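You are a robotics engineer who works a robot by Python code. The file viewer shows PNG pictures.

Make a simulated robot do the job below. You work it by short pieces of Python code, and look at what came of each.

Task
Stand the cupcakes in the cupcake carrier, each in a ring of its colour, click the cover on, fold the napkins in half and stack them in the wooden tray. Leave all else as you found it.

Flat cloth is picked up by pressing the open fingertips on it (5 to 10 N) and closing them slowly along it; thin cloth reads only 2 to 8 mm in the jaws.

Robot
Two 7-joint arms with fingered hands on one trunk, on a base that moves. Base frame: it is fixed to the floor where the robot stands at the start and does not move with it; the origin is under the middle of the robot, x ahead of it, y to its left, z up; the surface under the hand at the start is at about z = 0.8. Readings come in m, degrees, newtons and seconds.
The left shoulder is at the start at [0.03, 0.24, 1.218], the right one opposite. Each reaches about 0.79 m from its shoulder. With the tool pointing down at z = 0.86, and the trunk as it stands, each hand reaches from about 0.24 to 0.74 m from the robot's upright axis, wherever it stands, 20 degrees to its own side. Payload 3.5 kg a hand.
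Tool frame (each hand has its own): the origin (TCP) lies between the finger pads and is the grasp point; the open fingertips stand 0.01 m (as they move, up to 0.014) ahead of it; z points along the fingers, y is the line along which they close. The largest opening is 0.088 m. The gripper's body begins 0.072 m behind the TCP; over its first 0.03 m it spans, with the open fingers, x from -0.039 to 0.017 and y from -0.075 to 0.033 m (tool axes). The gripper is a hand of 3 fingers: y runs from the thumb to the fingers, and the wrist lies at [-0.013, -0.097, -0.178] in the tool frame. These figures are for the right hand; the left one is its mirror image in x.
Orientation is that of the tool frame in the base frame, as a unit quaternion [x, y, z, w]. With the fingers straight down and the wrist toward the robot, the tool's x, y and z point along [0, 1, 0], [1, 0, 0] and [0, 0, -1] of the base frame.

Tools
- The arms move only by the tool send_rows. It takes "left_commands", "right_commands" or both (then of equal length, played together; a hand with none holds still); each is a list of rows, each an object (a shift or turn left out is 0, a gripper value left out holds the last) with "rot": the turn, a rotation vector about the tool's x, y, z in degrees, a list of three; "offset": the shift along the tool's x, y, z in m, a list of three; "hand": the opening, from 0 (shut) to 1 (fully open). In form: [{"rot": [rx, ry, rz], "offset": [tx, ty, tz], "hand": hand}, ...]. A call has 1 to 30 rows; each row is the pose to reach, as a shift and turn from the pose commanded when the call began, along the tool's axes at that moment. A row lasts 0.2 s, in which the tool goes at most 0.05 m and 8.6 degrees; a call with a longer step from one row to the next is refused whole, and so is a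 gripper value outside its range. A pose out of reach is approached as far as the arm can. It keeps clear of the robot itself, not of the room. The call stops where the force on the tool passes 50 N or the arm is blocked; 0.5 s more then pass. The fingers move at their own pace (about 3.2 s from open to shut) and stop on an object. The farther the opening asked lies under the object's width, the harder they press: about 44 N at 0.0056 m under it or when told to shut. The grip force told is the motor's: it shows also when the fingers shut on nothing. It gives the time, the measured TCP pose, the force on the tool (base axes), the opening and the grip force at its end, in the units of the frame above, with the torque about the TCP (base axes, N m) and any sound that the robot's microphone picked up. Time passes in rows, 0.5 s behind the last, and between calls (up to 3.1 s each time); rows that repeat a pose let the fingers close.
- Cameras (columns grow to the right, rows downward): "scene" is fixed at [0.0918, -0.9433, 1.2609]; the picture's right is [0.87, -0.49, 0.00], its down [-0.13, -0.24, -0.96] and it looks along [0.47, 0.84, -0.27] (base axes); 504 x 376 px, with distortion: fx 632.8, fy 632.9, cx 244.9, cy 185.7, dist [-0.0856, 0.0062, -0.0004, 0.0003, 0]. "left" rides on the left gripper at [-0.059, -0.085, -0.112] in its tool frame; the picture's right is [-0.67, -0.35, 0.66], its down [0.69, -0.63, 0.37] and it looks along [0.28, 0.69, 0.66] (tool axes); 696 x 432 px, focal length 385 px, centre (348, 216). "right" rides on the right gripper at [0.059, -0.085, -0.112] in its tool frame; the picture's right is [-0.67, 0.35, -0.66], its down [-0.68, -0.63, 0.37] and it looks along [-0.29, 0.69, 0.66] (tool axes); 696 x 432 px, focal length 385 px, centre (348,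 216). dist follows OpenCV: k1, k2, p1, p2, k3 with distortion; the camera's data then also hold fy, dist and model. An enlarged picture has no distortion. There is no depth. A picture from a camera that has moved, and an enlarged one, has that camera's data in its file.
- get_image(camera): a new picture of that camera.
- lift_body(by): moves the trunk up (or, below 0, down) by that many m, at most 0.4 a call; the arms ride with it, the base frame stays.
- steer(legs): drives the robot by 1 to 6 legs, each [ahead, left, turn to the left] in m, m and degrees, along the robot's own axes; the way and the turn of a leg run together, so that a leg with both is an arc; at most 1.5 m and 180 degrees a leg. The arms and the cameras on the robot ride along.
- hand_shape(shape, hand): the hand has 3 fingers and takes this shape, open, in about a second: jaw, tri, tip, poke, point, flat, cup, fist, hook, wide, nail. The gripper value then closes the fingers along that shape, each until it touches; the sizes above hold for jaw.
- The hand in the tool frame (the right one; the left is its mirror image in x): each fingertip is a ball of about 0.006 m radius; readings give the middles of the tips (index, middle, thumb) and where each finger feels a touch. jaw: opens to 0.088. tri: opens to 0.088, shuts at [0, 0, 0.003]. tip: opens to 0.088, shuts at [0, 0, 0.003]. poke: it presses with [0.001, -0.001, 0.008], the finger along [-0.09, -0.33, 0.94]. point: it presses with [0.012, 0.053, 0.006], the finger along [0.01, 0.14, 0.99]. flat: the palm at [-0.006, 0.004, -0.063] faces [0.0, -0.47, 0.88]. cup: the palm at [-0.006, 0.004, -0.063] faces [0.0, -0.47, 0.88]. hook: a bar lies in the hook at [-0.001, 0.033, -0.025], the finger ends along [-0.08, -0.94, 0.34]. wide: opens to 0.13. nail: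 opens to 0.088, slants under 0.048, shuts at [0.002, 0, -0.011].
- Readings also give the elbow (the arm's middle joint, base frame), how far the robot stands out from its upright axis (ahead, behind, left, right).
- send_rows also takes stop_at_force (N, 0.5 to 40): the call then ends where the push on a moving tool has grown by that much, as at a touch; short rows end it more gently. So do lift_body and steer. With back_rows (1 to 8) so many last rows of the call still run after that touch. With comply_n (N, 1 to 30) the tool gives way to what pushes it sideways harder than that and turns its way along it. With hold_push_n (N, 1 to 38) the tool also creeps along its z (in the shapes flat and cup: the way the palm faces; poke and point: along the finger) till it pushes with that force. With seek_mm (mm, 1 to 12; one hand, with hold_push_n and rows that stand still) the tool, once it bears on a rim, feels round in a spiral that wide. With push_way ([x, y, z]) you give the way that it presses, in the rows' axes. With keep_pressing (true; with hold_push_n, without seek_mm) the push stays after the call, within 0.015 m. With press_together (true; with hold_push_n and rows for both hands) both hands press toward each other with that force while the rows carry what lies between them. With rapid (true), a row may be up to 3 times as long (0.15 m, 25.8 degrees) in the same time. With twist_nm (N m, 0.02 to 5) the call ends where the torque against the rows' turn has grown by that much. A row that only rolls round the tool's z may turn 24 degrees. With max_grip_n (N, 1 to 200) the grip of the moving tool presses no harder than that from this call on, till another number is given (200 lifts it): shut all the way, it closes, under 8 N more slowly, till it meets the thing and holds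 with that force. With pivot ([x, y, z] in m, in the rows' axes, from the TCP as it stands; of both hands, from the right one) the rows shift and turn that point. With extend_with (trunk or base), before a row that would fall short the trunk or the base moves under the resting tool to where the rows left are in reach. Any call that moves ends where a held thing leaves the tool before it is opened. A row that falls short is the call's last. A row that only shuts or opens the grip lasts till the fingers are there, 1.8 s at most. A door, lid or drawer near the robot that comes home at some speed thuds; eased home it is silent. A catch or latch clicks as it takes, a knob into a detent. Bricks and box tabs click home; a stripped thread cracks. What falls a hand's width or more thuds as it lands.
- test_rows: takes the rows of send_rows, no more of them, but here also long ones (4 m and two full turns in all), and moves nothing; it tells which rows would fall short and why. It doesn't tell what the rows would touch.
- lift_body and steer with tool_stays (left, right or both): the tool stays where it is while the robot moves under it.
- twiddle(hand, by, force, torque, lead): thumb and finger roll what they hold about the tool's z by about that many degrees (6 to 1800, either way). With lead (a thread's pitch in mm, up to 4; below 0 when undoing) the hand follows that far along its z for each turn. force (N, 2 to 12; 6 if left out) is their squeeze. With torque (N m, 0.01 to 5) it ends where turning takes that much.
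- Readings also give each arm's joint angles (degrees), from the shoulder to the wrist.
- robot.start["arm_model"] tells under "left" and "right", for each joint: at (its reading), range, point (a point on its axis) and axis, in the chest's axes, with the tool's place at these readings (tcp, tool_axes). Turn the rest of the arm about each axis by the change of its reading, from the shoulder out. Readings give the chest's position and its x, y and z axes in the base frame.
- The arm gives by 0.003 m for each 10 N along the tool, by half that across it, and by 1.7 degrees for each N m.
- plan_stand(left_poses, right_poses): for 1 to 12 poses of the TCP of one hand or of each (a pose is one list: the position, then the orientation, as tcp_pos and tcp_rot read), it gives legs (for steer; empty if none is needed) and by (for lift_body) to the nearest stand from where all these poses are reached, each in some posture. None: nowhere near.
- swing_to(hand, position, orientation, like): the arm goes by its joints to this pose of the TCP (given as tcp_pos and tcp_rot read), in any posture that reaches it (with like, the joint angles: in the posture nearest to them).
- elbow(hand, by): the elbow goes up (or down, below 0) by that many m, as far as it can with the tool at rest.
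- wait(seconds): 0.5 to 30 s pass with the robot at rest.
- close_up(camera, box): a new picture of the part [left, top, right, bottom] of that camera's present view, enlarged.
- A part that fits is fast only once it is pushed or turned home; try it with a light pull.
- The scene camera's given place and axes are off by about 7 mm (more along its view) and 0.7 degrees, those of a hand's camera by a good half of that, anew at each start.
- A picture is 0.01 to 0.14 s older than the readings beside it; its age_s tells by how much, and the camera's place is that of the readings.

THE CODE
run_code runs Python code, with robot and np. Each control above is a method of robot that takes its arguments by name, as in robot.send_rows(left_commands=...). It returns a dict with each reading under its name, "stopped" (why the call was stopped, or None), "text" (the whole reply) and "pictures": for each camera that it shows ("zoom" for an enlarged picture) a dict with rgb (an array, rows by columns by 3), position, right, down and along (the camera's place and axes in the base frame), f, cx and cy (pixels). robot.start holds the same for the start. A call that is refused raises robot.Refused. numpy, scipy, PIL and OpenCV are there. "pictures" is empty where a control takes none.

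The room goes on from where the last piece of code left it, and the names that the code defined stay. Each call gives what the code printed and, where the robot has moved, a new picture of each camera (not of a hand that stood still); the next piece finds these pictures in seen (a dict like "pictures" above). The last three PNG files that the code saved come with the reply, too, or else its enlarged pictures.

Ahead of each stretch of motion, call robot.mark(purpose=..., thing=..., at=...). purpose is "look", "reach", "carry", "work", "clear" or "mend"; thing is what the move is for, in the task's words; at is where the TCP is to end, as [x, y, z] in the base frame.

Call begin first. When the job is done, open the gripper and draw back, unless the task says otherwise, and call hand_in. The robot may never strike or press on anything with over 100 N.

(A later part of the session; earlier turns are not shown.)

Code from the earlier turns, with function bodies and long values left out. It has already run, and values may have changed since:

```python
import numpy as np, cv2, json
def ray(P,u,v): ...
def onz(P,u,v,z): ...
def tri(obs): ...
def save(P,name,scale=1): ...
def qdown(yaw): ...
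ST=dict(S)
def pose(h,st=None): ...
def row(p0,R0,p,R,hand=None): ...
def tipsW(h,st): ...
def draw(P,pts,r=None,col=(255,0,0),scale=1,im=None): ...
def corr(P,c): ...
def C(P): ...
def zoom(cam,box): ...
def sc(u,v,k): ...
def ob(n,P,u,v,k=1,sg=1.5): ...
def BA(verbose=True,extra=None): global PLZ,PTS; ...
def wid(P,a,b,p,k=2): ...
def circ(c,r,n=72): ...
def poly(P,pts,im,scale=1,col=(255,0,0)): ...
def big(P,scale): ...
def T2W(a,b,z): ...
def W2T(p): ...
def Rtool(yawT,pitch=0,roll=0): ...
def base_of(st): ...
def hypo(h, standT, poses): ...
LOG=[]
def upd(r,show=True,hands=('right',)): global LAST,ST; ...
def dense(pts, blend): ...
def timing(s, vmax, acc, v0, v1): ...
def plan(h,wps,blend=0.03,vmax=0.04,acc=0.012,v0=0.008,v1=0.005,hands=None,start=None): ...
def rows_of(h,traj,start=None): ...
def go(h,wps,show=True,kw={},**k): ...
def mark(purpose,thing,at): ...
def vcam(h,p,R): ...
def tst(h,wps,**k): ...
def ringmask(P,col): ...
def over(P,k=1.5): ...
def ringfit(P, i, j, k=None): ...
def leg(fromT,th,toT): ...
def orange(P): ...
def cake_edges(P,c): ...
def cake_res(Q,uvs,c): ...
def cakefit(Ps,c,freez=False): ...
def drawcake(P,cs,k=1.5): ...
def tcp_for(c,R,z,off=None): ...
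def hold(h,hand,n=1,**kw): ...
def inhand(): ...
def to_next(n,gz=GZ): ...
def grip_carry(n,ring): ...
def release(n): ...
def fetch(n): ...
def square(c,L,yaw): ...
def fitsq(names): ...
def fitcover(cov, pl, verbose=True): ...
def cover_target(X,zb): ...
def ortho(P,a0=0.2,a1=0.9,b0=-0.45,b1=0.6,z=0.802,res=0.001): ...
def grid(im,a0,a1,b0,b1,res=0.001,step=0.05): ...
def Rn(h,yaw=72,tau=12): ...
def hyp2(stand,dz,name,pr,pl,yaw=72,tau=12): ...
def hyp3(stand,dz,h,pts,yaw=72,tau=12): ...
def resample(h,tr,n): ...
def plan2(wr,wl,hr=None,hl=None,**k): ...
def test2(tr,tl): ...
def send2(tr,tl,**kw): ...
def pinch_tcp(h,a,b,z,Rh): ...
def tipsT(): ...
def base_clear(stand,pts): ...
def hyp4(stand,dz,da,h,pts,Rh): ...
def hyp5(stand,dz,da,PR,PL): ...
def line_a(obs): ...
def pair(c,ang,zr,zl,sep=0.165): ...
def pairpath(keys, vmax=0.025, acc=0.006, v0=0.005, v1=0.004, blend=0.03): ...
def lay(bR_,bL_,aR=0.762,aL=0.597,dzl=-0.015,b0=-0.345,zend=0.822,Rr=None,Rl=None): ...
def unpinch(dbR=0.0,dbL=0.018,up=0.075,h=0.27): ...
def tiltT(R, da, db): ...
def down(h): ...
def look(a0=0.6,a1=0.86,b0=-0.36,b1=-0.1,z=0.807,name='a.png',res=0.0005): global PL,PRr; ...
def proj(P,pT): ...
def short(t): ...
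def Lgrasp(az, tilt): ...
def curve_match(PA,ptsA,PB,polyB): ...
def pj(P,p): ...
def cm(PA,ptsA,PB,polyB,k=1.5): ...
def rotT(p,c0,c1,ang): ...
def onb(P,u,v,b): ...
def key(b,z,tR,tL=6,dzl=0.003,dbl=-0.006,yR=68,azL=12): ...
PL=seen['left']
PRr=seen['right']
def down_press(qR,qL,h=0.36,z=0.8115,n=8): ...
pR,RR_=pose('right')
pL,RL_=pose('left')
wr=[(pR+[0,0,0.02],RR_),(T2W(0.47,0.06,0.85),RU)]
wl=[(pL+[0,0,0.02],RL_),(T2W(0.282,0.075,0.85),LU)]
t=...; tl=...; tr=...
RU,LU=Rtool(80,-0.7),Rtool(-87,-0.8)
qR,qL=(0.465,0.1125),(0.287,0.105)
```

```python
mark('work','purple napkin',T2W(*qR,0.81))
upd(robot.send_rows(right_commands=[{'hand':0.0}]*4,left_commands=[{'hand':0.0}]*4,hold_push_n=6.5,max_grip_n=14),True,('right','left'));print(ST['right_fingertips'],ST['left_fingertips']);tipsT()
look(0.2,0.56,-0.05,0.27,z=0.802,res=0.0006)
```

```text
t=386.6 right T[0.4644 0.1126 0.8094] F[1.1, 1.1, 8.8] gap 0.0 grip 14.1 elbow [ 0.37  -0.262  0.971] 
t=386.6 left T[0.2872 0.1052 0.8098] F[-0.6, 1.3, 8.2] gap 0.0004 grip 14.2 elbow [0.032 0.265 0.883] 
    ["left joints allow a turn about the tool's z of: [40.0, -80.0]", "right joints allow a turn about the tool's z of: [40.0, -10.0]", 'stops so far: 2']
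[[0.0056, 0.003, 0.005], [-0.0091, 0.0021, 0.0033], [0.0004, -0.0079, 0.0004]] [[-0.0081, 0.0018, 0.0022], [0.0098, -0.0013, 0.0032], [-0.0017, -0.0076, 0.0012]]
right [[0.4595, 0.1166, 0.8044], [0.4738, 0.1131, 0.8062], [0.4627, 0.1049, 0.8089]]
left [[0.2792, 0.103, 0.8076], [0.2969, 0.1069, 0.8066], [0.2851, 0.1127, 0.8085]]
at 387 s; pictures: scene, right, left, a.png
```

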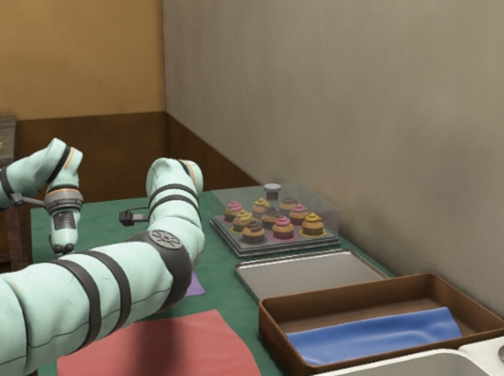

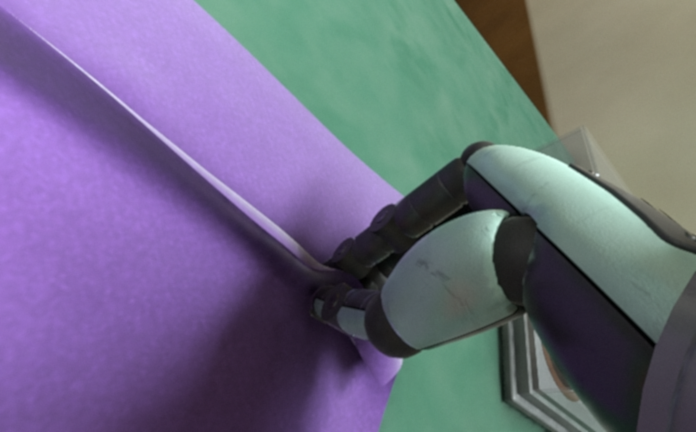

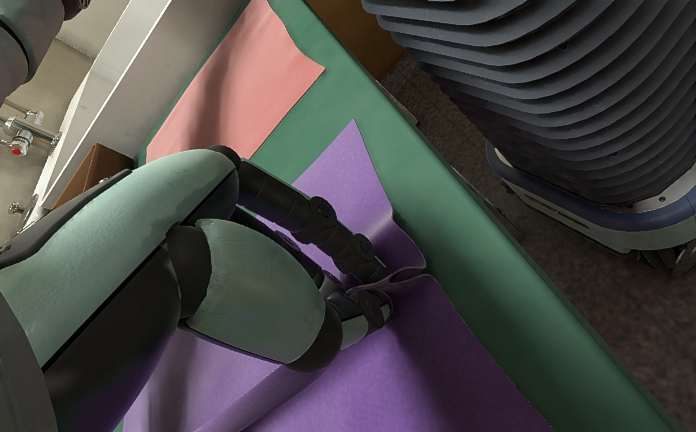

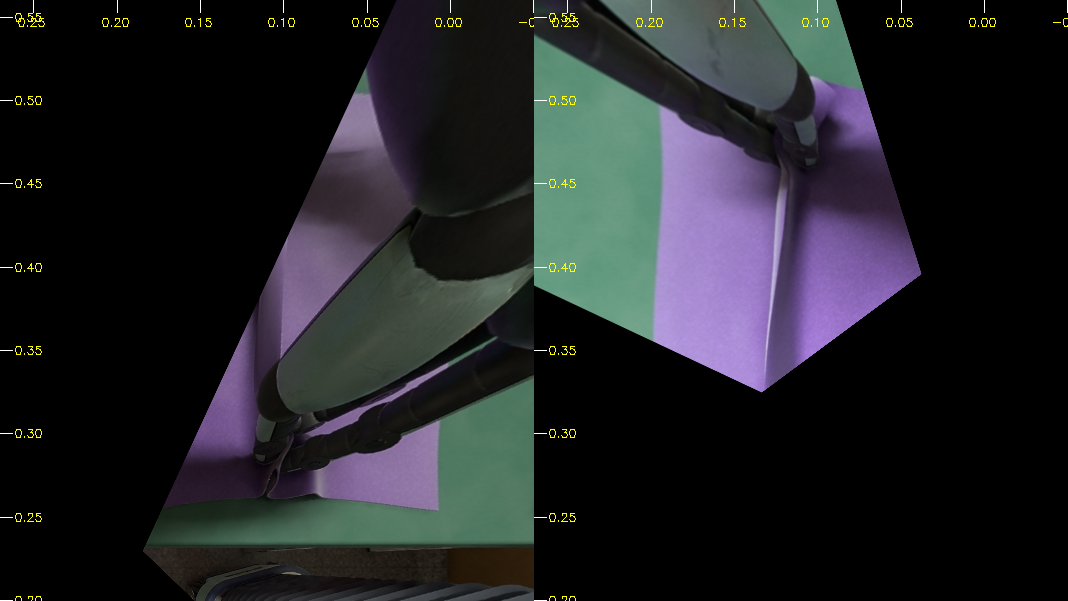

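```python
Zs=zoom('scene',[160,260,220,305]);o=ortho(Zs,0.42,0.54,-0.06,0.14,z=0.802,res=0.00025);save(grid(o,0.42,0.54,-0.06,0.14,0.00025,0.02),'a.png')
ZL=zoom('left',[100,250,330,432]);save(ZL,'b.png')
o1=ortho(ZL,0.3,0.54,-0.06,0.14,z=0.802,res=0.0004);save(grid(o1,0.3,0.54,-0.06,0.14,0.0004,0.02),'c.png')
for u in[(195,0),(260,62),(330,130),(403,194)]:print(W2T(onz(C(PRr),*u,0.802)).round(4))
for u in[(354,118),(300,167),(256,209)]:print(W2T(onz(C(PL),*u,0.802)).round(4))
```

```text
[0.3558 0.1991 0.802 ]
[0.3921 0.1975 0.802 ]
[0.4386 0.1946 0.802 ]
[0.4963 0.1959 0.802 ]
[0.2535 0.008  0.802 ]
[0.2976 0.0011 0.802 ]
[ 0.3401 -0.0038  0.802 ]
at 387 s; pictures: a.png, b.png, c.png
```

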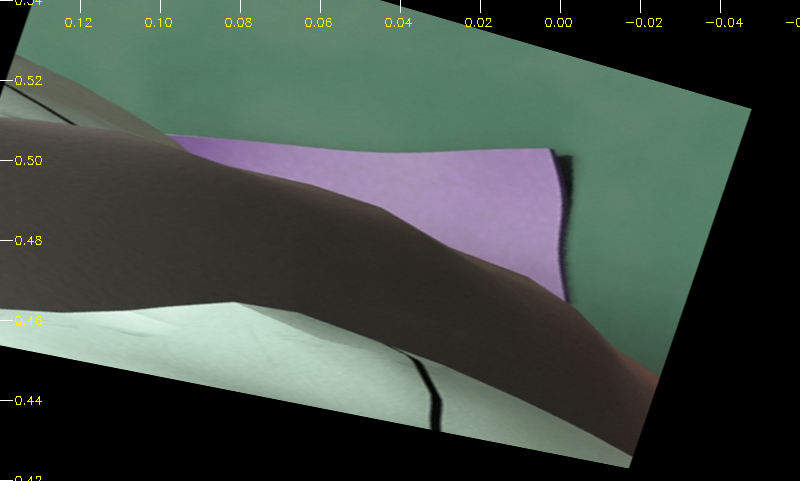

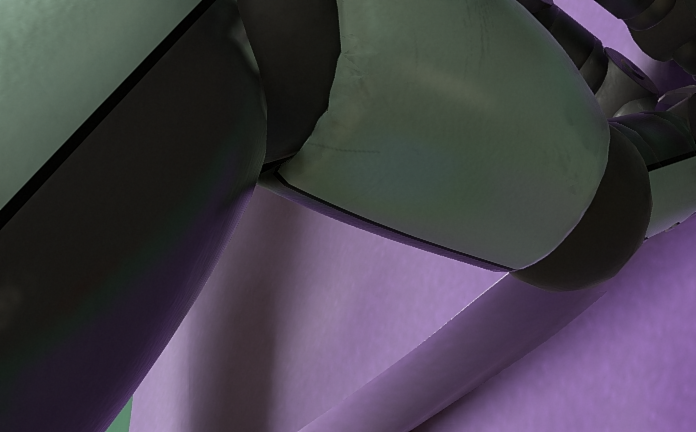

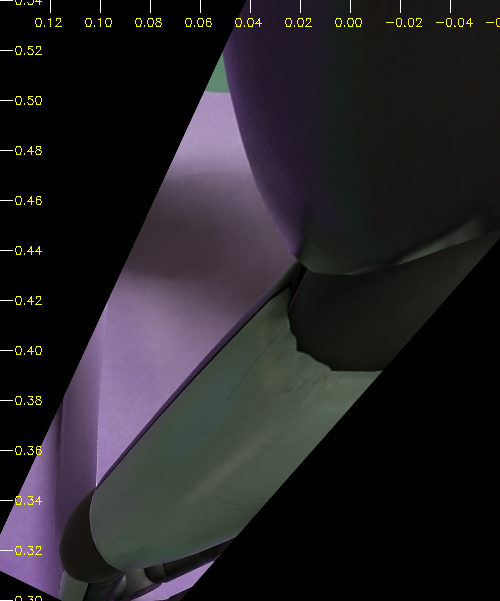

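```python
pR,RR_=pose('right')
mark('mend','purple napkin',T2W(0.465,0.098,0.81))
tr=[(pR+T2W(0,0,0.003),RR_,0.0),(pR+T2W(0,-0.002,0.005),RR_,0.32),(pR+T2W(0,-0.006,0.006),RR_,0.32),(pR+T2W(0,-0.011,0.006),RR_,0.32),(pR+T2W(0,-0.0135,0.006),RR_,0.32),(pR+T2W(0,-0.014,0.0055),RR_,0.32)]
upd(robot.send_rows(right_commands=rows_of('right',tr)),True,('right',));tipsT()
def farside():
    Zs=zoom('scene',[160,260,220,305]);o=ortho(Zs,0.42,0.54,-0.06,0.14,z=0.802,res=0.00025);save(grid(o,0.42,0.54,-0.06,0.14,0.00025,0.02),'b.png')
look(0.2,0.56,-0.05,0.27,z=0.802,res=0.0006);farside()
```

```text
t=388.5 right T[0.4648 0.0987 0.8126] F[0.9, 1.6, 1.6] gap 0.0288 grip 0.0 elbow [ 0.386 -0.28   0.97 ] 
    ["right joints allow a turn about the tool's z of: [50.0, -20.0]", 'stops so far: 2']
right [[0.4645, 0.1191, 0.8096], [0.4772, 0.1176, 0.8091], [0.4609, 0.0786, 0.8101]]
left [[0.28, 0.1033, 0.8066], [0.2968, 0.1068, 0.8067], [0.2854, 0.1134, 0.8089]]
at 388 s; pictures: scene, right, a.png, b.png
```

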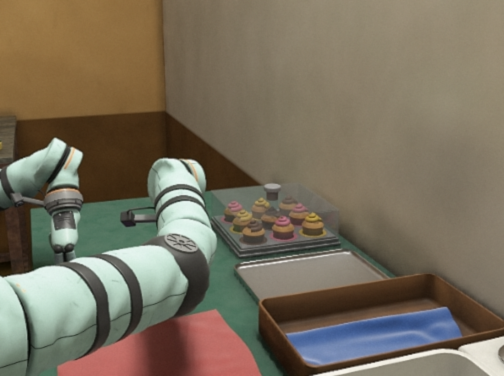

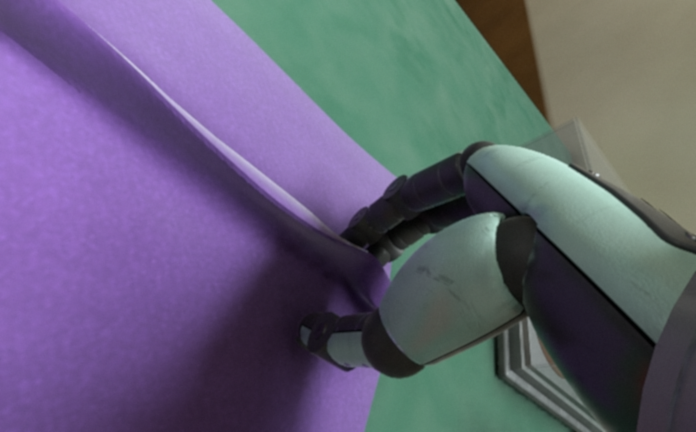

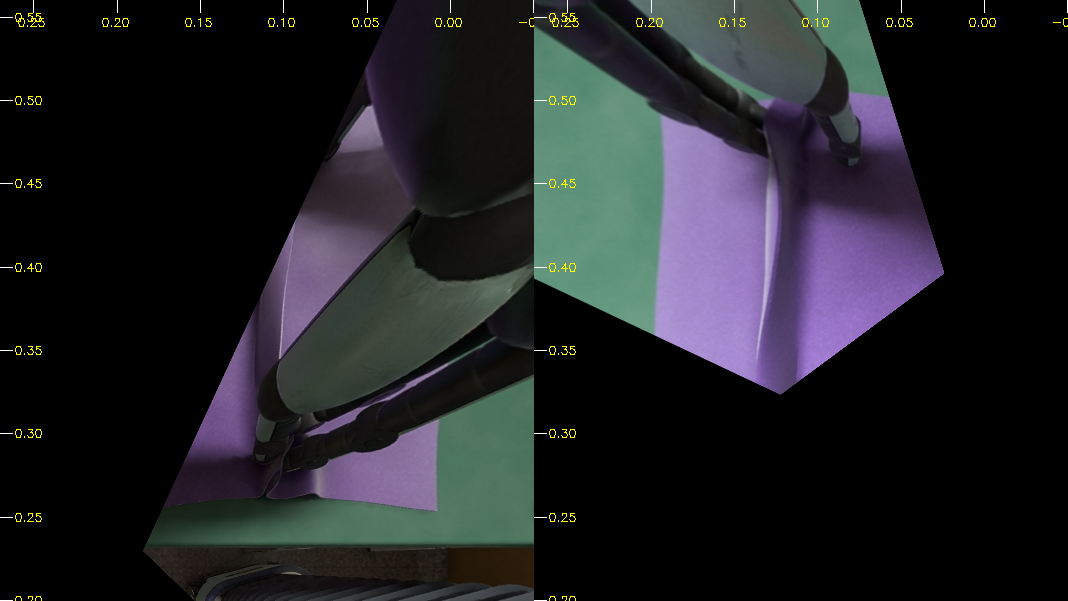

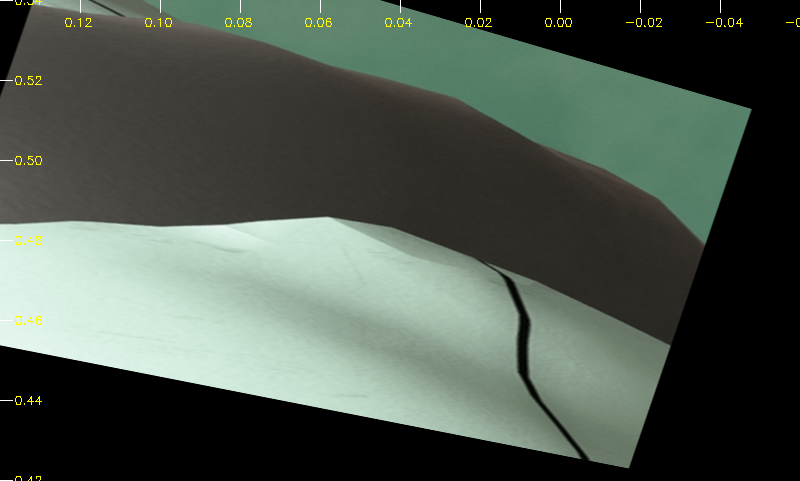

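```python
upd(robot.send_rows(right_commands=[{'hand':0.32,'offset':[0,0,0.0015]}]+[{'hand':0.32,'offset':[0,0,0.003]}]*4,hold_push_n=7,keep_pressing=True),True,('right',))
rows=[{'hand':0.0,'offset':[0,y,0]} for y in(0.001,0.003,0.0055,0.008,0.0105,0.0125)]+[{'hand':0.0,'offset':[0,0.0125,0]}]*6
upd(robot.send_rows(right_commands=rows,hold_push_n=6.5,max_grip_n=14),True,('right',));tipsT();print(ST['right_fingertips'])
look(0.2,0.56,-0.05,0.27,z=0.802,res=0.0006);farside()
```

```text
t=389.9 right T[0.4643 0.0983 0.8094] F[0.2, 0.6, 7.8] gap 0.0272 grip 0.0 elbow [ 0.385 -0.279  0.969] 
    ['right_touch: [-, -, [0.0029, -0.0221, 0.0102]]', "right joints allow a turn about the tool's z of: [50.0, -20.0]", 'stops so far: 2']
t=392.8 right T[0.4666 0.1112 0.809 ] F[-0.1, 0.5, 5.2] gap 0.0 grip 14.2 elbow [ 0.372 -0.264  0.974] 
    ["right joints allow a turn about the tool's z of: [40.0, -10.0]", 'stops so far: 2']
right [[0.4612, 0.11, 0.807], [0.4758, 0.1061, 0.8069], [0.4645, 0.1003, 0.807]]
left [[0.28, 0.1033, 0.8066], [0.2971, 0.1084, 0.8068], [0.2854, 0.1134, 0.8089]]
[[0.0052, -0.0021, 0.002], [-0.0099, -0.0035, 0.0021], [0.0002, -0.0111, 0.0019]]
at 393 s; pictures: scene, right, a.png, b.png
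```

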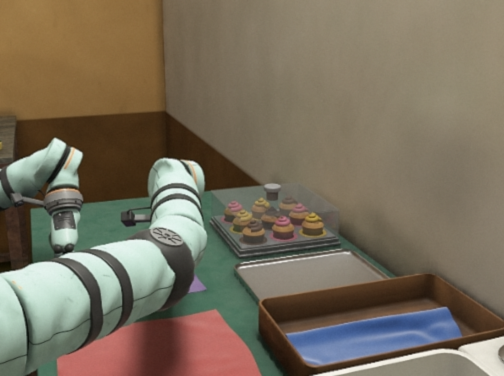

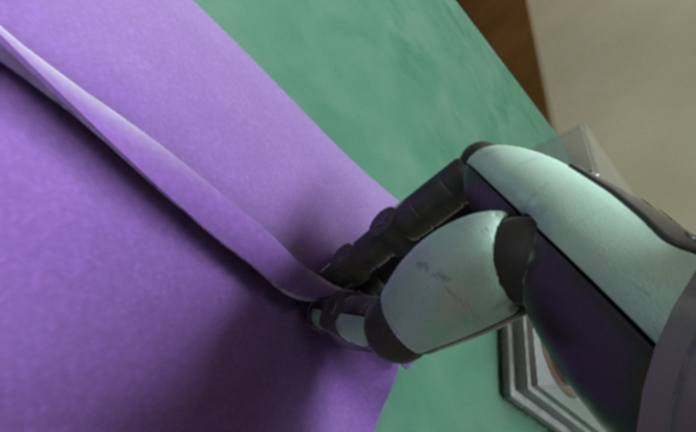

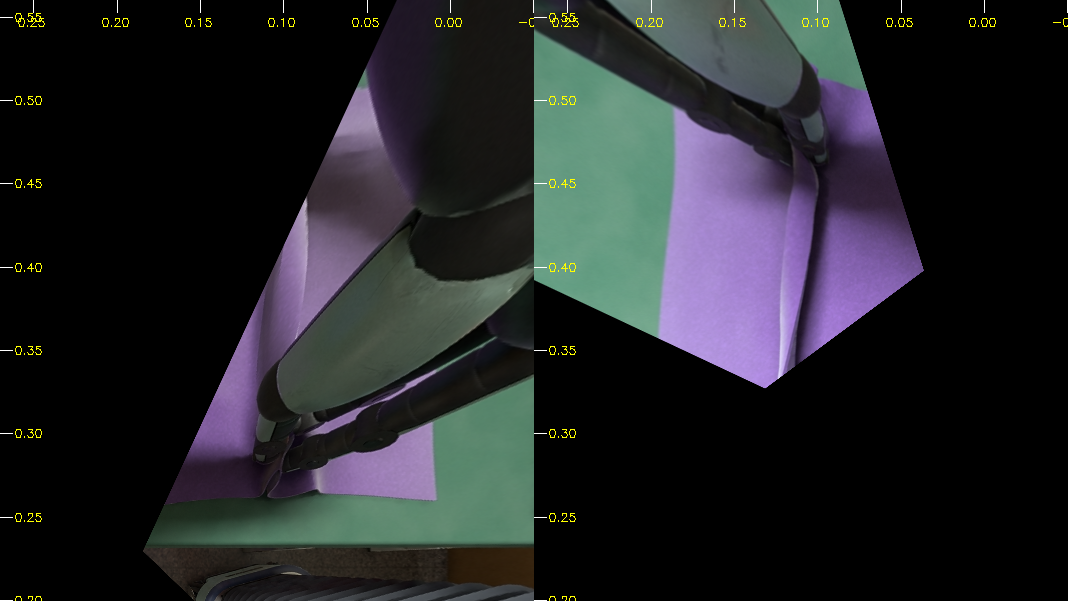

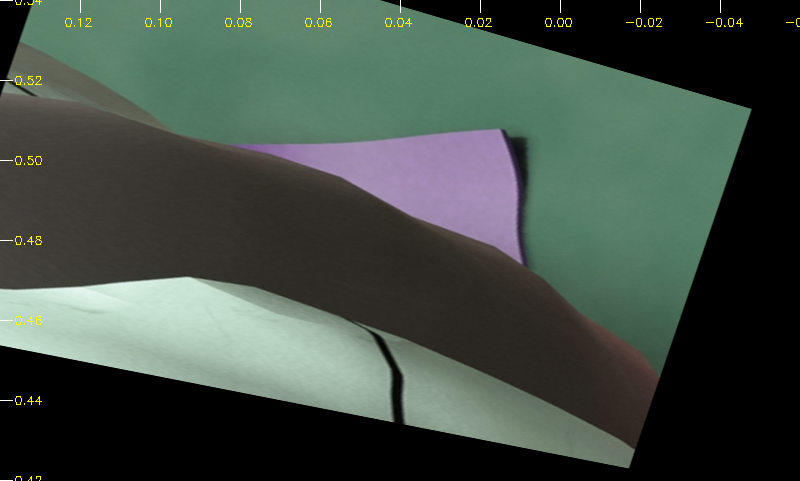

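```python
pR,RR_=pose('right');pL,RL_=pose('left');sep=np.linalg.norm(pR-pL);print(sep)
def pk(aR,b,z,tR,tL,yR=76,dbl=0.0,dbR=0,s=0.177,azL=6):
    return (T2W(aR,b,z),tiltT(Rtool(yR),tR,dbR),T2W(aR-s,b+dbl,z),Lgrasp(azL,tL))
for tR,db in[(15,0),(20,0),(20,-8),(25,-8)]:
    KA=[(pR+T2W(0,-0.003,0.03),RR_,pL+T2W(0.001,-0.003,0.03),RL_),pk(0.49,0.075,0.92,5,3),pk(0.62,-0.03,0.955,tR-5,4,dbR=db/2),pk(0.745,-0.095,0.945,tR,6,dbR=db)]
    KB=[pk(0.764,-0.13,0.925,tR,6,dbR=db),pk(0.767,-0.185,0.905,tR-3,5,dbR=db/2),pk(0.767,-0.235,0.875,13,4),pk(0.767,-0.275,0.835,12,4)]
    tr,tl=pairpath(KA+KB,vmax=0.03,acc=0.006);print(tR,db,test2(tr,tl))
```

```text
0.17966115328584528
15 0 (26, ['right hand would fall short: row 16, 17, 18, 19, 20 (row 16: the arm is stretched; short by 0.016 m and 0.0 degrees; another posture of the arm reaches the last pose; with extend_with the robot looks for a place from which the rows are in reach)'])
20 0 (26, ['every row is in reach'])
20 -8 (26, ['every row is in reach'])
25 -8 (26, ['every row is in reach'])
at 393 s; pictures: scene
```

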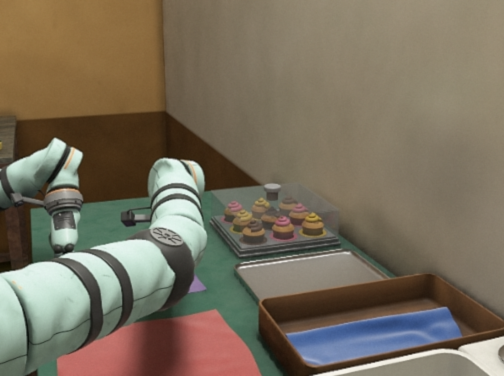

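```python
KA=[(pR+T2W(-0.0005,-0.003,0.03),RR_,pL+T2W(0.001,-0.003,0.03),RL_),pk(0.485,0.08,0.92,4,3),pk(0.62,-0.02,0.96,14,4),pk(0.74,-0.08,0.95,20,6)]
tr,tl=pairpath(KA,vmax=0.028,acc=0.004,v0=0.003);t=test2(tr,tl);print(t)
if 'every' in t[1][0]:
    mark('carry','purple napkin',T2W(0.767,-0.275,0.835))
    send2(tr,tl)
    ZS=zoom('scene',[220,170,460,350]);save(ZS,'a.png',1.5)
```

```text
(22, ['right hand would fall short: row 21, 22 (row 21: the arm is stretched; short by 0.007 m and 0.0 degrees; the last pose is in reach with the trunk moved by -0.05 m; with extend_with the robot looks for a place from which the rows are in reach)'])
at 393 s; pictures: scene
```

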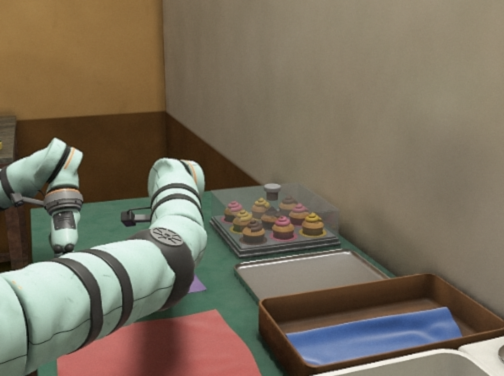

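```python
KA[-1]=pk(0.735,-0.088,0.945,21,6)
tr,tl=pairpath(KA,vmax=0.028,acc=0.004,v0=0.003);t=test2(tr,tl);print(t)
if 'every' in t[1][0]:
    mark('carry','purple napkin',T2W(0.767,-0.275,0.835))
    send2(tr,tl)
    ZS=zoom('scene',[220,170,460,350]);save(ZS,'a.png',1.5)
```

```text
(22, ['every row is in reach'])
t=398.5 right T[ 0.7368 -0.0886  0.9433] F[-2.0, 1.1, 0.0] gap 0.0 grip 14.0 elbow [ 0.431 -0.353  1.046] 
t=398.5 left T[ 0.5584 -0.0871  0.9425] F[0.4, 0.6, 0.8] gap 0.0 grip 14.4 elbow [0.304 0.104 0.988] 
    ["left joints allow a turn about the tool's z of: [40.0, -150.0]", "right joints allow a turn about the tool's z of: [70.0, 0.0]", 'stops so far: 2']
at 399 s; pictures: scene, right, left, a.png
```

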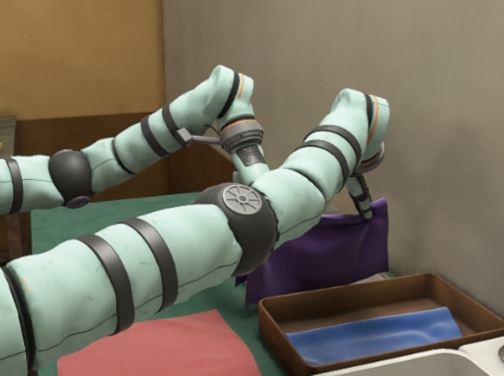

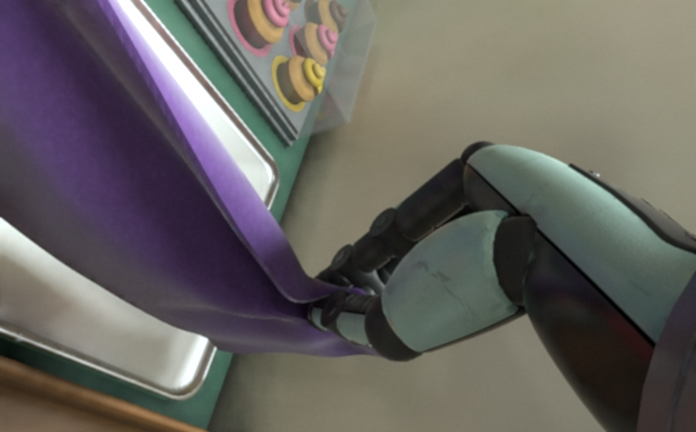

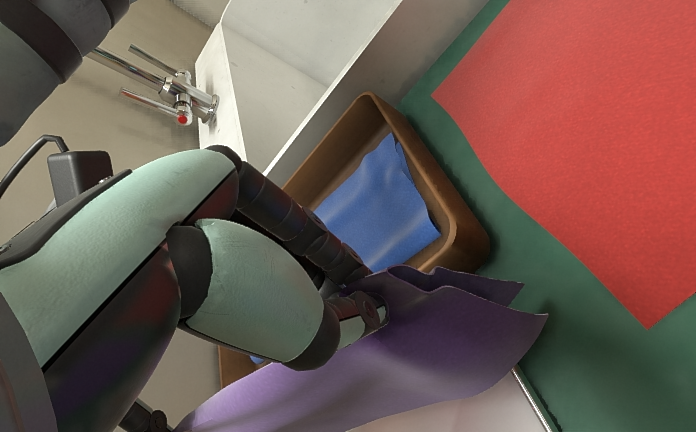

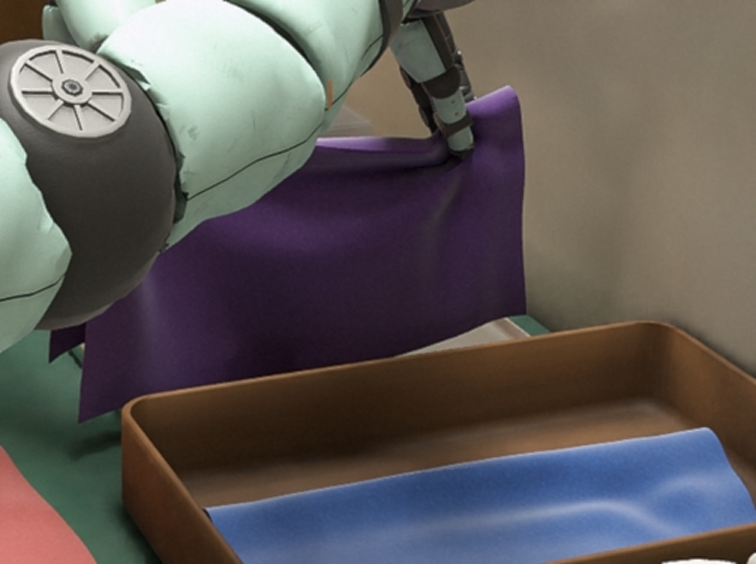

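```python
PL=seen['left'];PL['cam']='left';S=C(ZS);L=C(PL)
for n,s_,l_ in[('right near',(79,422),(523,284)),('left near',(49,364),(549,314))]:
    p,e=tri([(S,*sc(*s_,1.5)),(L,*l_)]);print(n,W2T(p).round(3),e)
for u in[(526,316),(512,86),(400,355)]:print(u,[onb(S,*sc(*u,1.5),b).round(3).tolist() for b in(-0.08,-0.095,-0.11)])
for u in[(208,508),(708,428),(450,470)]:print('blue fold',u,[onb(S,*sc(*u,1.5),b).round(3).tolist() for b in(-0.185,-0.195,-0.205)])
print([W2T(onz(L,*u,0.81)).round(3).tolist() for u in[(441,236),(391,133),(400,262)]])
```

```text
right near [ 0.536 -0.101  0.822] [0.0001, 0.0001]
left near [ 0.529 -0.074  0.841] [0.0001, 0.0001]
(526, 316) [[0.792, -0.08, 0.831], [0.783, -0.095, 0.839], [0.773, -0.11, 0.847]]
(512, 86) [[0.775, -0.08, 0.961], [0.766, -0.095, 0.966], [0.757, -0.11, 0.972]]
(400, 355) [[0.718, -0.08, 0.82], [0.71, -0.095, 0.828], [0.702, -0.11, 0.836]]
blue fold (208, 508) [[0.568, -0.185, 0.815], [0.564, -0.195, 0.821], [0.56, -0.205, 0.828]]
blue fold (708, 428) [[0.832, -0.185, 0.811], [0.824, -0.195, 0.817], [0.816, -0.205, 0.823]]
blue fold (450, 470) [[0.69, -0.185, 0.813], [0.684, -0.195, 0.819], [0.679, -0.205, 0.825]]
[[0.568, -0.172, 0.81], [0.557, -0.298, 0.81], [0.609, -0.179, 0.81]]
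at 399 s; pictures: none, as the robot has not moved
```

```python
KB=[pk(0.757,-0.11,0.952,24,6),pk(0.765,-0.15,0.947,22,6),pk(0.765,-0.2,0.92,17,5),pk(0.765,-0.25,0.883,14,4),pk(0.765,-0.274,0.85,12,4),pk(0.765,-0.277,0.836,12,4)]
tr,tl=pairpath(KB,vmax=0.014,acc=0.004,v0=0.003,v1=0.003,blend=0.015);t=test2(tr,tl);print(t)
if 'every' in t[1][0]:
    send2(tr,tl)
    ZS=zoom('scene',[250,230,504,376]);save(ZS,'b.png',1.5);look(0.5,0.86,z=0.815)
```

```text
(21, ['every row is in reach'])
t=404.2 right T[ 0.7628 -0.2774  0.835 ] F[-0.7, 1.2, 0.9] gap 0.0 grip 13.5 elbow [ 0.447 -0.485  0.972] 
t=404.2 left T[ 0.588  -0.2771  0.8357] F[-0.1, 0.3, 0.8] gap 0.0 grip 14.4 elbow [ 0.323 -0.046  0.97 ] 
    ["left joints allow a turn about the tool's z of: [0.0, -120.0]", "right joints allow a turn about the tool's z of: [80.0, -10.0]", 'stops so far: 2']
at 404 s; pictures: scene, right, left, b.png, a.png
```

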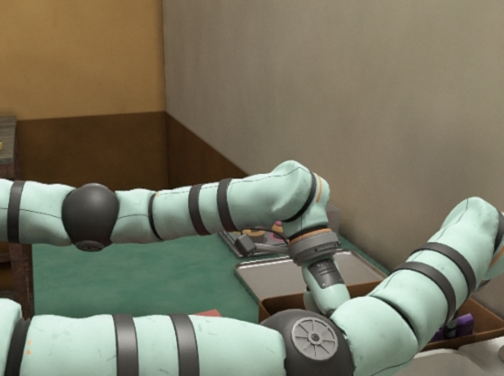

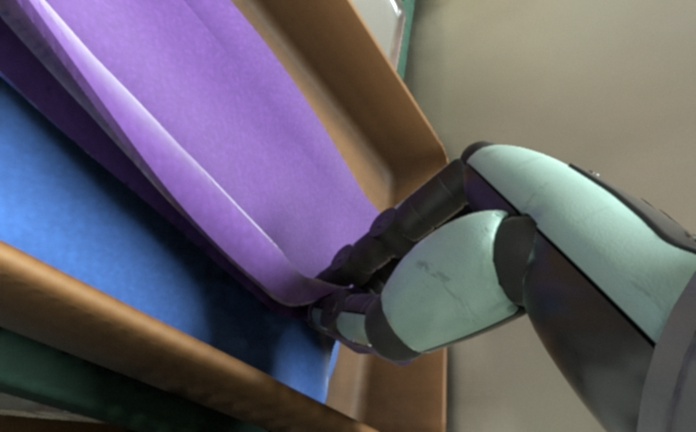

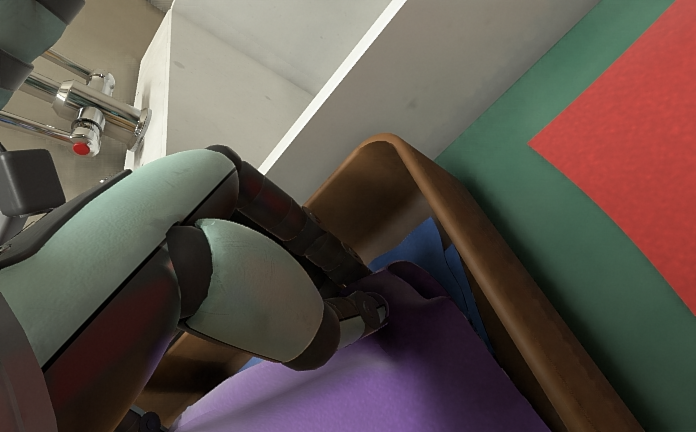

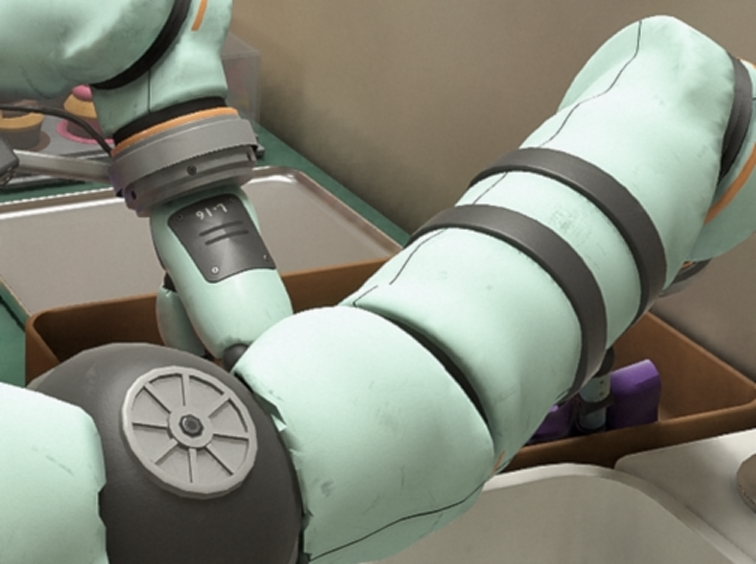

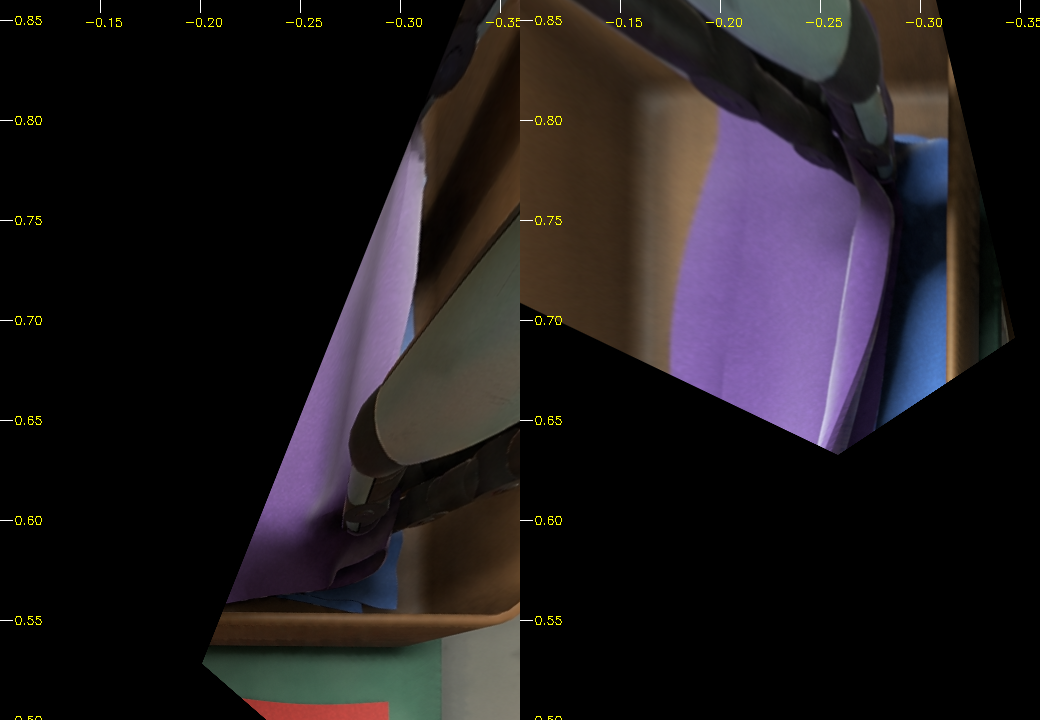

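```python
pR,RR_=pose('right');pL,RL_=pose('left')
def release(sgn,dz0=-0.007,h=0.26,back=0.4):
    pR,RR_=pose('right');pL,RL_=pose('left')
    tr=[(pR+[0,0,dz0*f],RR_,None) for f in(0.5,1)];tl=[(pL+[0,0,dz0*f],RL_,None) for f in(0.5,1)]
    for db,dz in[(0,0),(0,0),(0.001,0.0),(0.003,0.001),(0.005,0.004),(0.008,0.009),(0.011,0.016),(0.013,0.026),(0.013,0.04),(0.010,0.055),(0.006,0.068),(0.004,0.074)]:
        tr.append((pR+T2W(-max(0,dz-0.03)*back,sgn*db,dz0+dz),RR_,h));tl.append((pL+T2W(-max(0,dz-0.03)*back*0.3,sgn*db,dz0+dz),RL_,h))
    return tr,tl
tr,tl=release(-1);t=test2(tr,tl);print(t)
if 'every' in t[1][0]:
    mark('clear','purple napkin',tr[-1][0])
    send2(tr,tl)
    ZS=zoom('scene',[250,230,504,376]);save(ZS,'b.png',1.5);look(0.5,0.86,z=0.815)
```

```text
(14, ['every row is in reach'])
t=408.0 right T[ 0.7448 -0.282   0.9015] F[0.4, 0.5, -0.3] gap 0.024 grip 0.1 elbow [ 0.448 -0.508  0.995] 
t=408.0 left T[ 0.5836 -0.2812  0.9029] F[-0.6, -0.5, 0.1] gap 0.0236 grip 0.1 elbow [ 0.326 -0.048  1.006] 
    ["left joints allow a turn about the tool's z of: [0.0, -110.0]", "right joints allow a turn about the tool's z of: [70.0, -20.0]", 'stops so far: 2']
at 408 s; pictures: scene, right, left, b.png, a.png
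```

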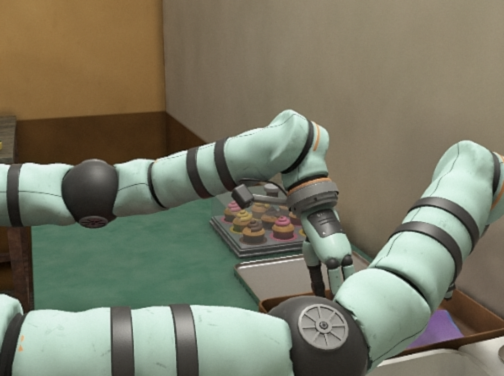

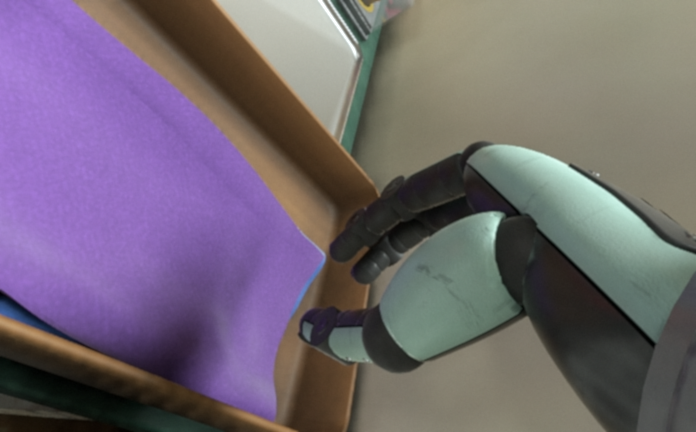

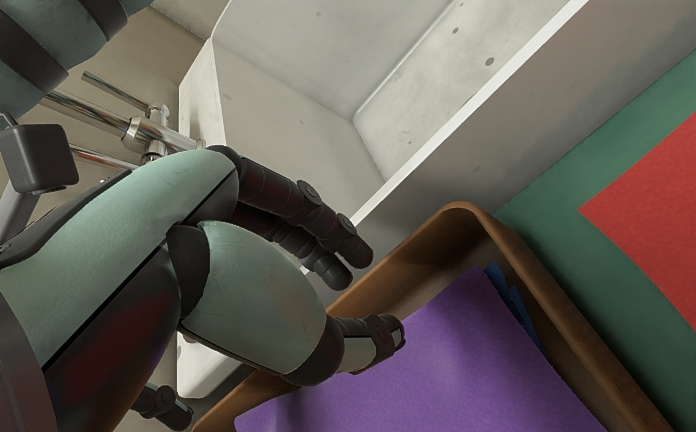

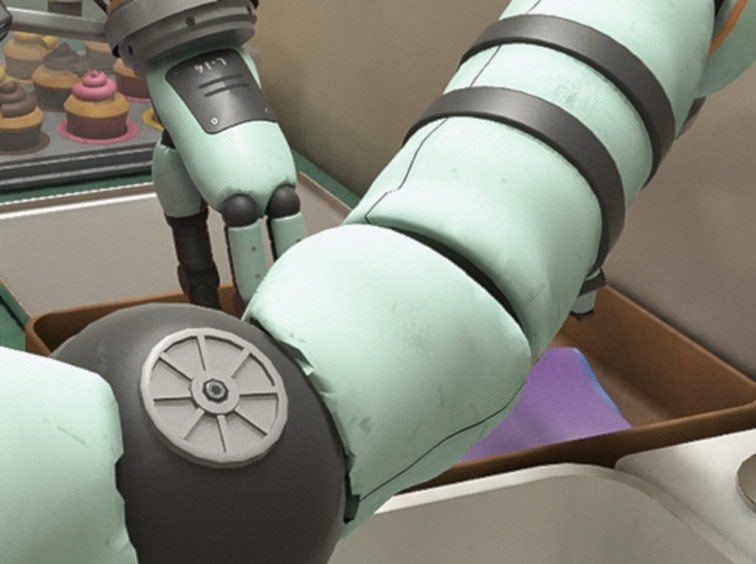

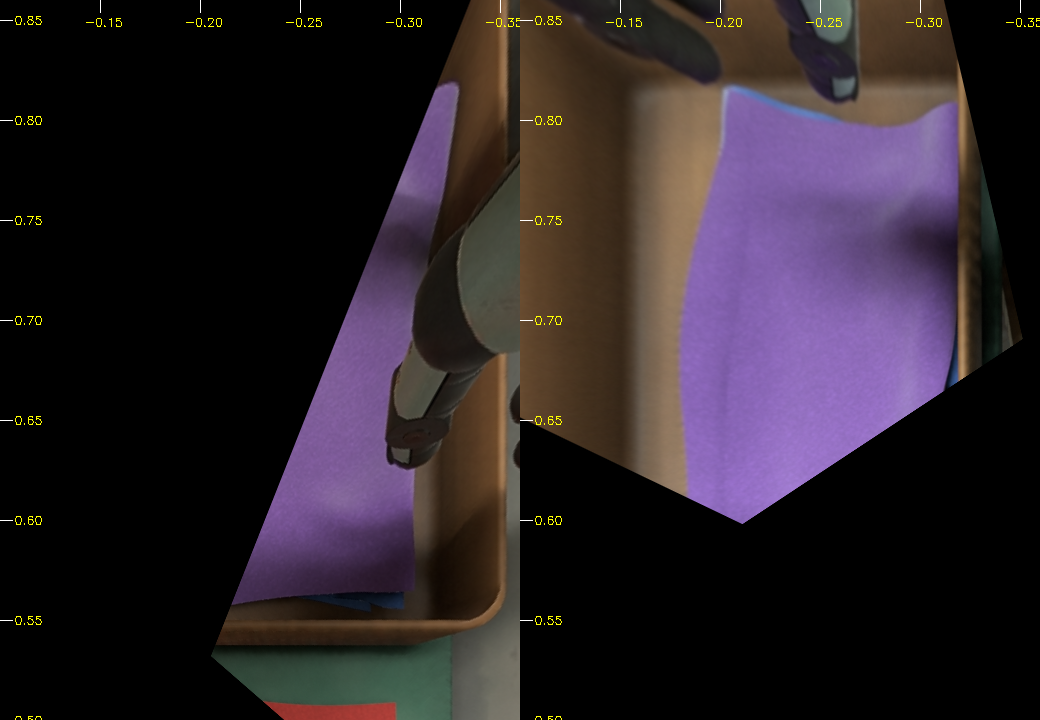

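```python
RU,LU=Rtool(80,-0.7),Rtool(-87,-0.8)
PR_=[((0.6,-0.25,1.0),Rn('right',76,6)),((0.465,-0.185,0.9),RU),((0.465,-0.18,0.806),RU)];PL_=[((0.42,-0.24,1.0),LU),((0.287,-0.185,0.9),LU),((0.287,-0.19,0.806),LU)]
for st in[(-0.036,-0.272,15.15),(-0.08,-0.284,15.15),(-0.13,-0.297,15.15)]:
    print(st,[(dz,hyp5(st,dz,-0.36*dz,PR_,PL_)) for dz in(0.0,0.11,0.16,0.2)])
```

```text
(-0.036, -0.272, 15.15) [(0.0, 'ok'), (0.11, 'ok'), (0.16, 'ok'), (0.2, ['right row 1 the arm is stretched 0.06'])]
(-0.08, -0.284, 15.15) [(0.0, 'ok'), (0.11, 'ok'), (0.16, ["left row 1 the arm would meet the robot's body 0.013", 'right row 1 the arm is stretched 0.073']), (0.2, ['left row 1 joint 5 at its end (1 is at the shoulder) 0.101', 'right row 1 the arm is stretched 0.137'])]
(-0.13, -0.297, 15.15) [(0.0, 'ok'), (0.11, ["left row 1 the arm would meet the robot's body 0.027", 'right row 1 the arm is stretched 0.084']), (0.16, ["left row 1 the arm would meet the robot's body 0.135", 'right row 1 the arm is stretched 0.15']), (0.2, ["left row 1 the arm would meet the robot's body 0.202", 'right row 1 the arm is stretched 0.199'])]
at 408 s; pictures: scene
```

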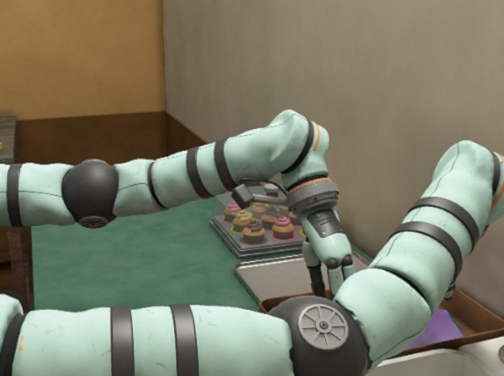

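```python
mark('reach','red napkin',T2W(0.465,-0.185,0.81))
upd(robot.lift_body(by=0.17),True,('right','left'))
look(0.22,0.86,-0.38,-0.02,z=0.803,res=0.0008)
save(PL,'b.png',1.5);save(zoom('scene',[30,250,504,376]),'c.png',1.5)
```

```text
t=410.7 right T[ 0.7233 -0.2871  1.1576] F[-1.2, 1.7, 1.9] gap 0.024 grip 0.1 elbow [ 0.381 -0.453  1.253] 
t=410.7 left T[ 0.5479 -0.2921  1.1743] F[0.2, -0.4, 0.8] gap 0.0236 grip 0.1 elbow [ 0.25  -0.099  1.27 ] 
    ['stops so far: 2', 'the left hand was carried 0.037 m aside', 'the right hand was carried 0.022 m aside']
at 411 s; pictures: scene, right, left, a.png, b.png, c.png
```

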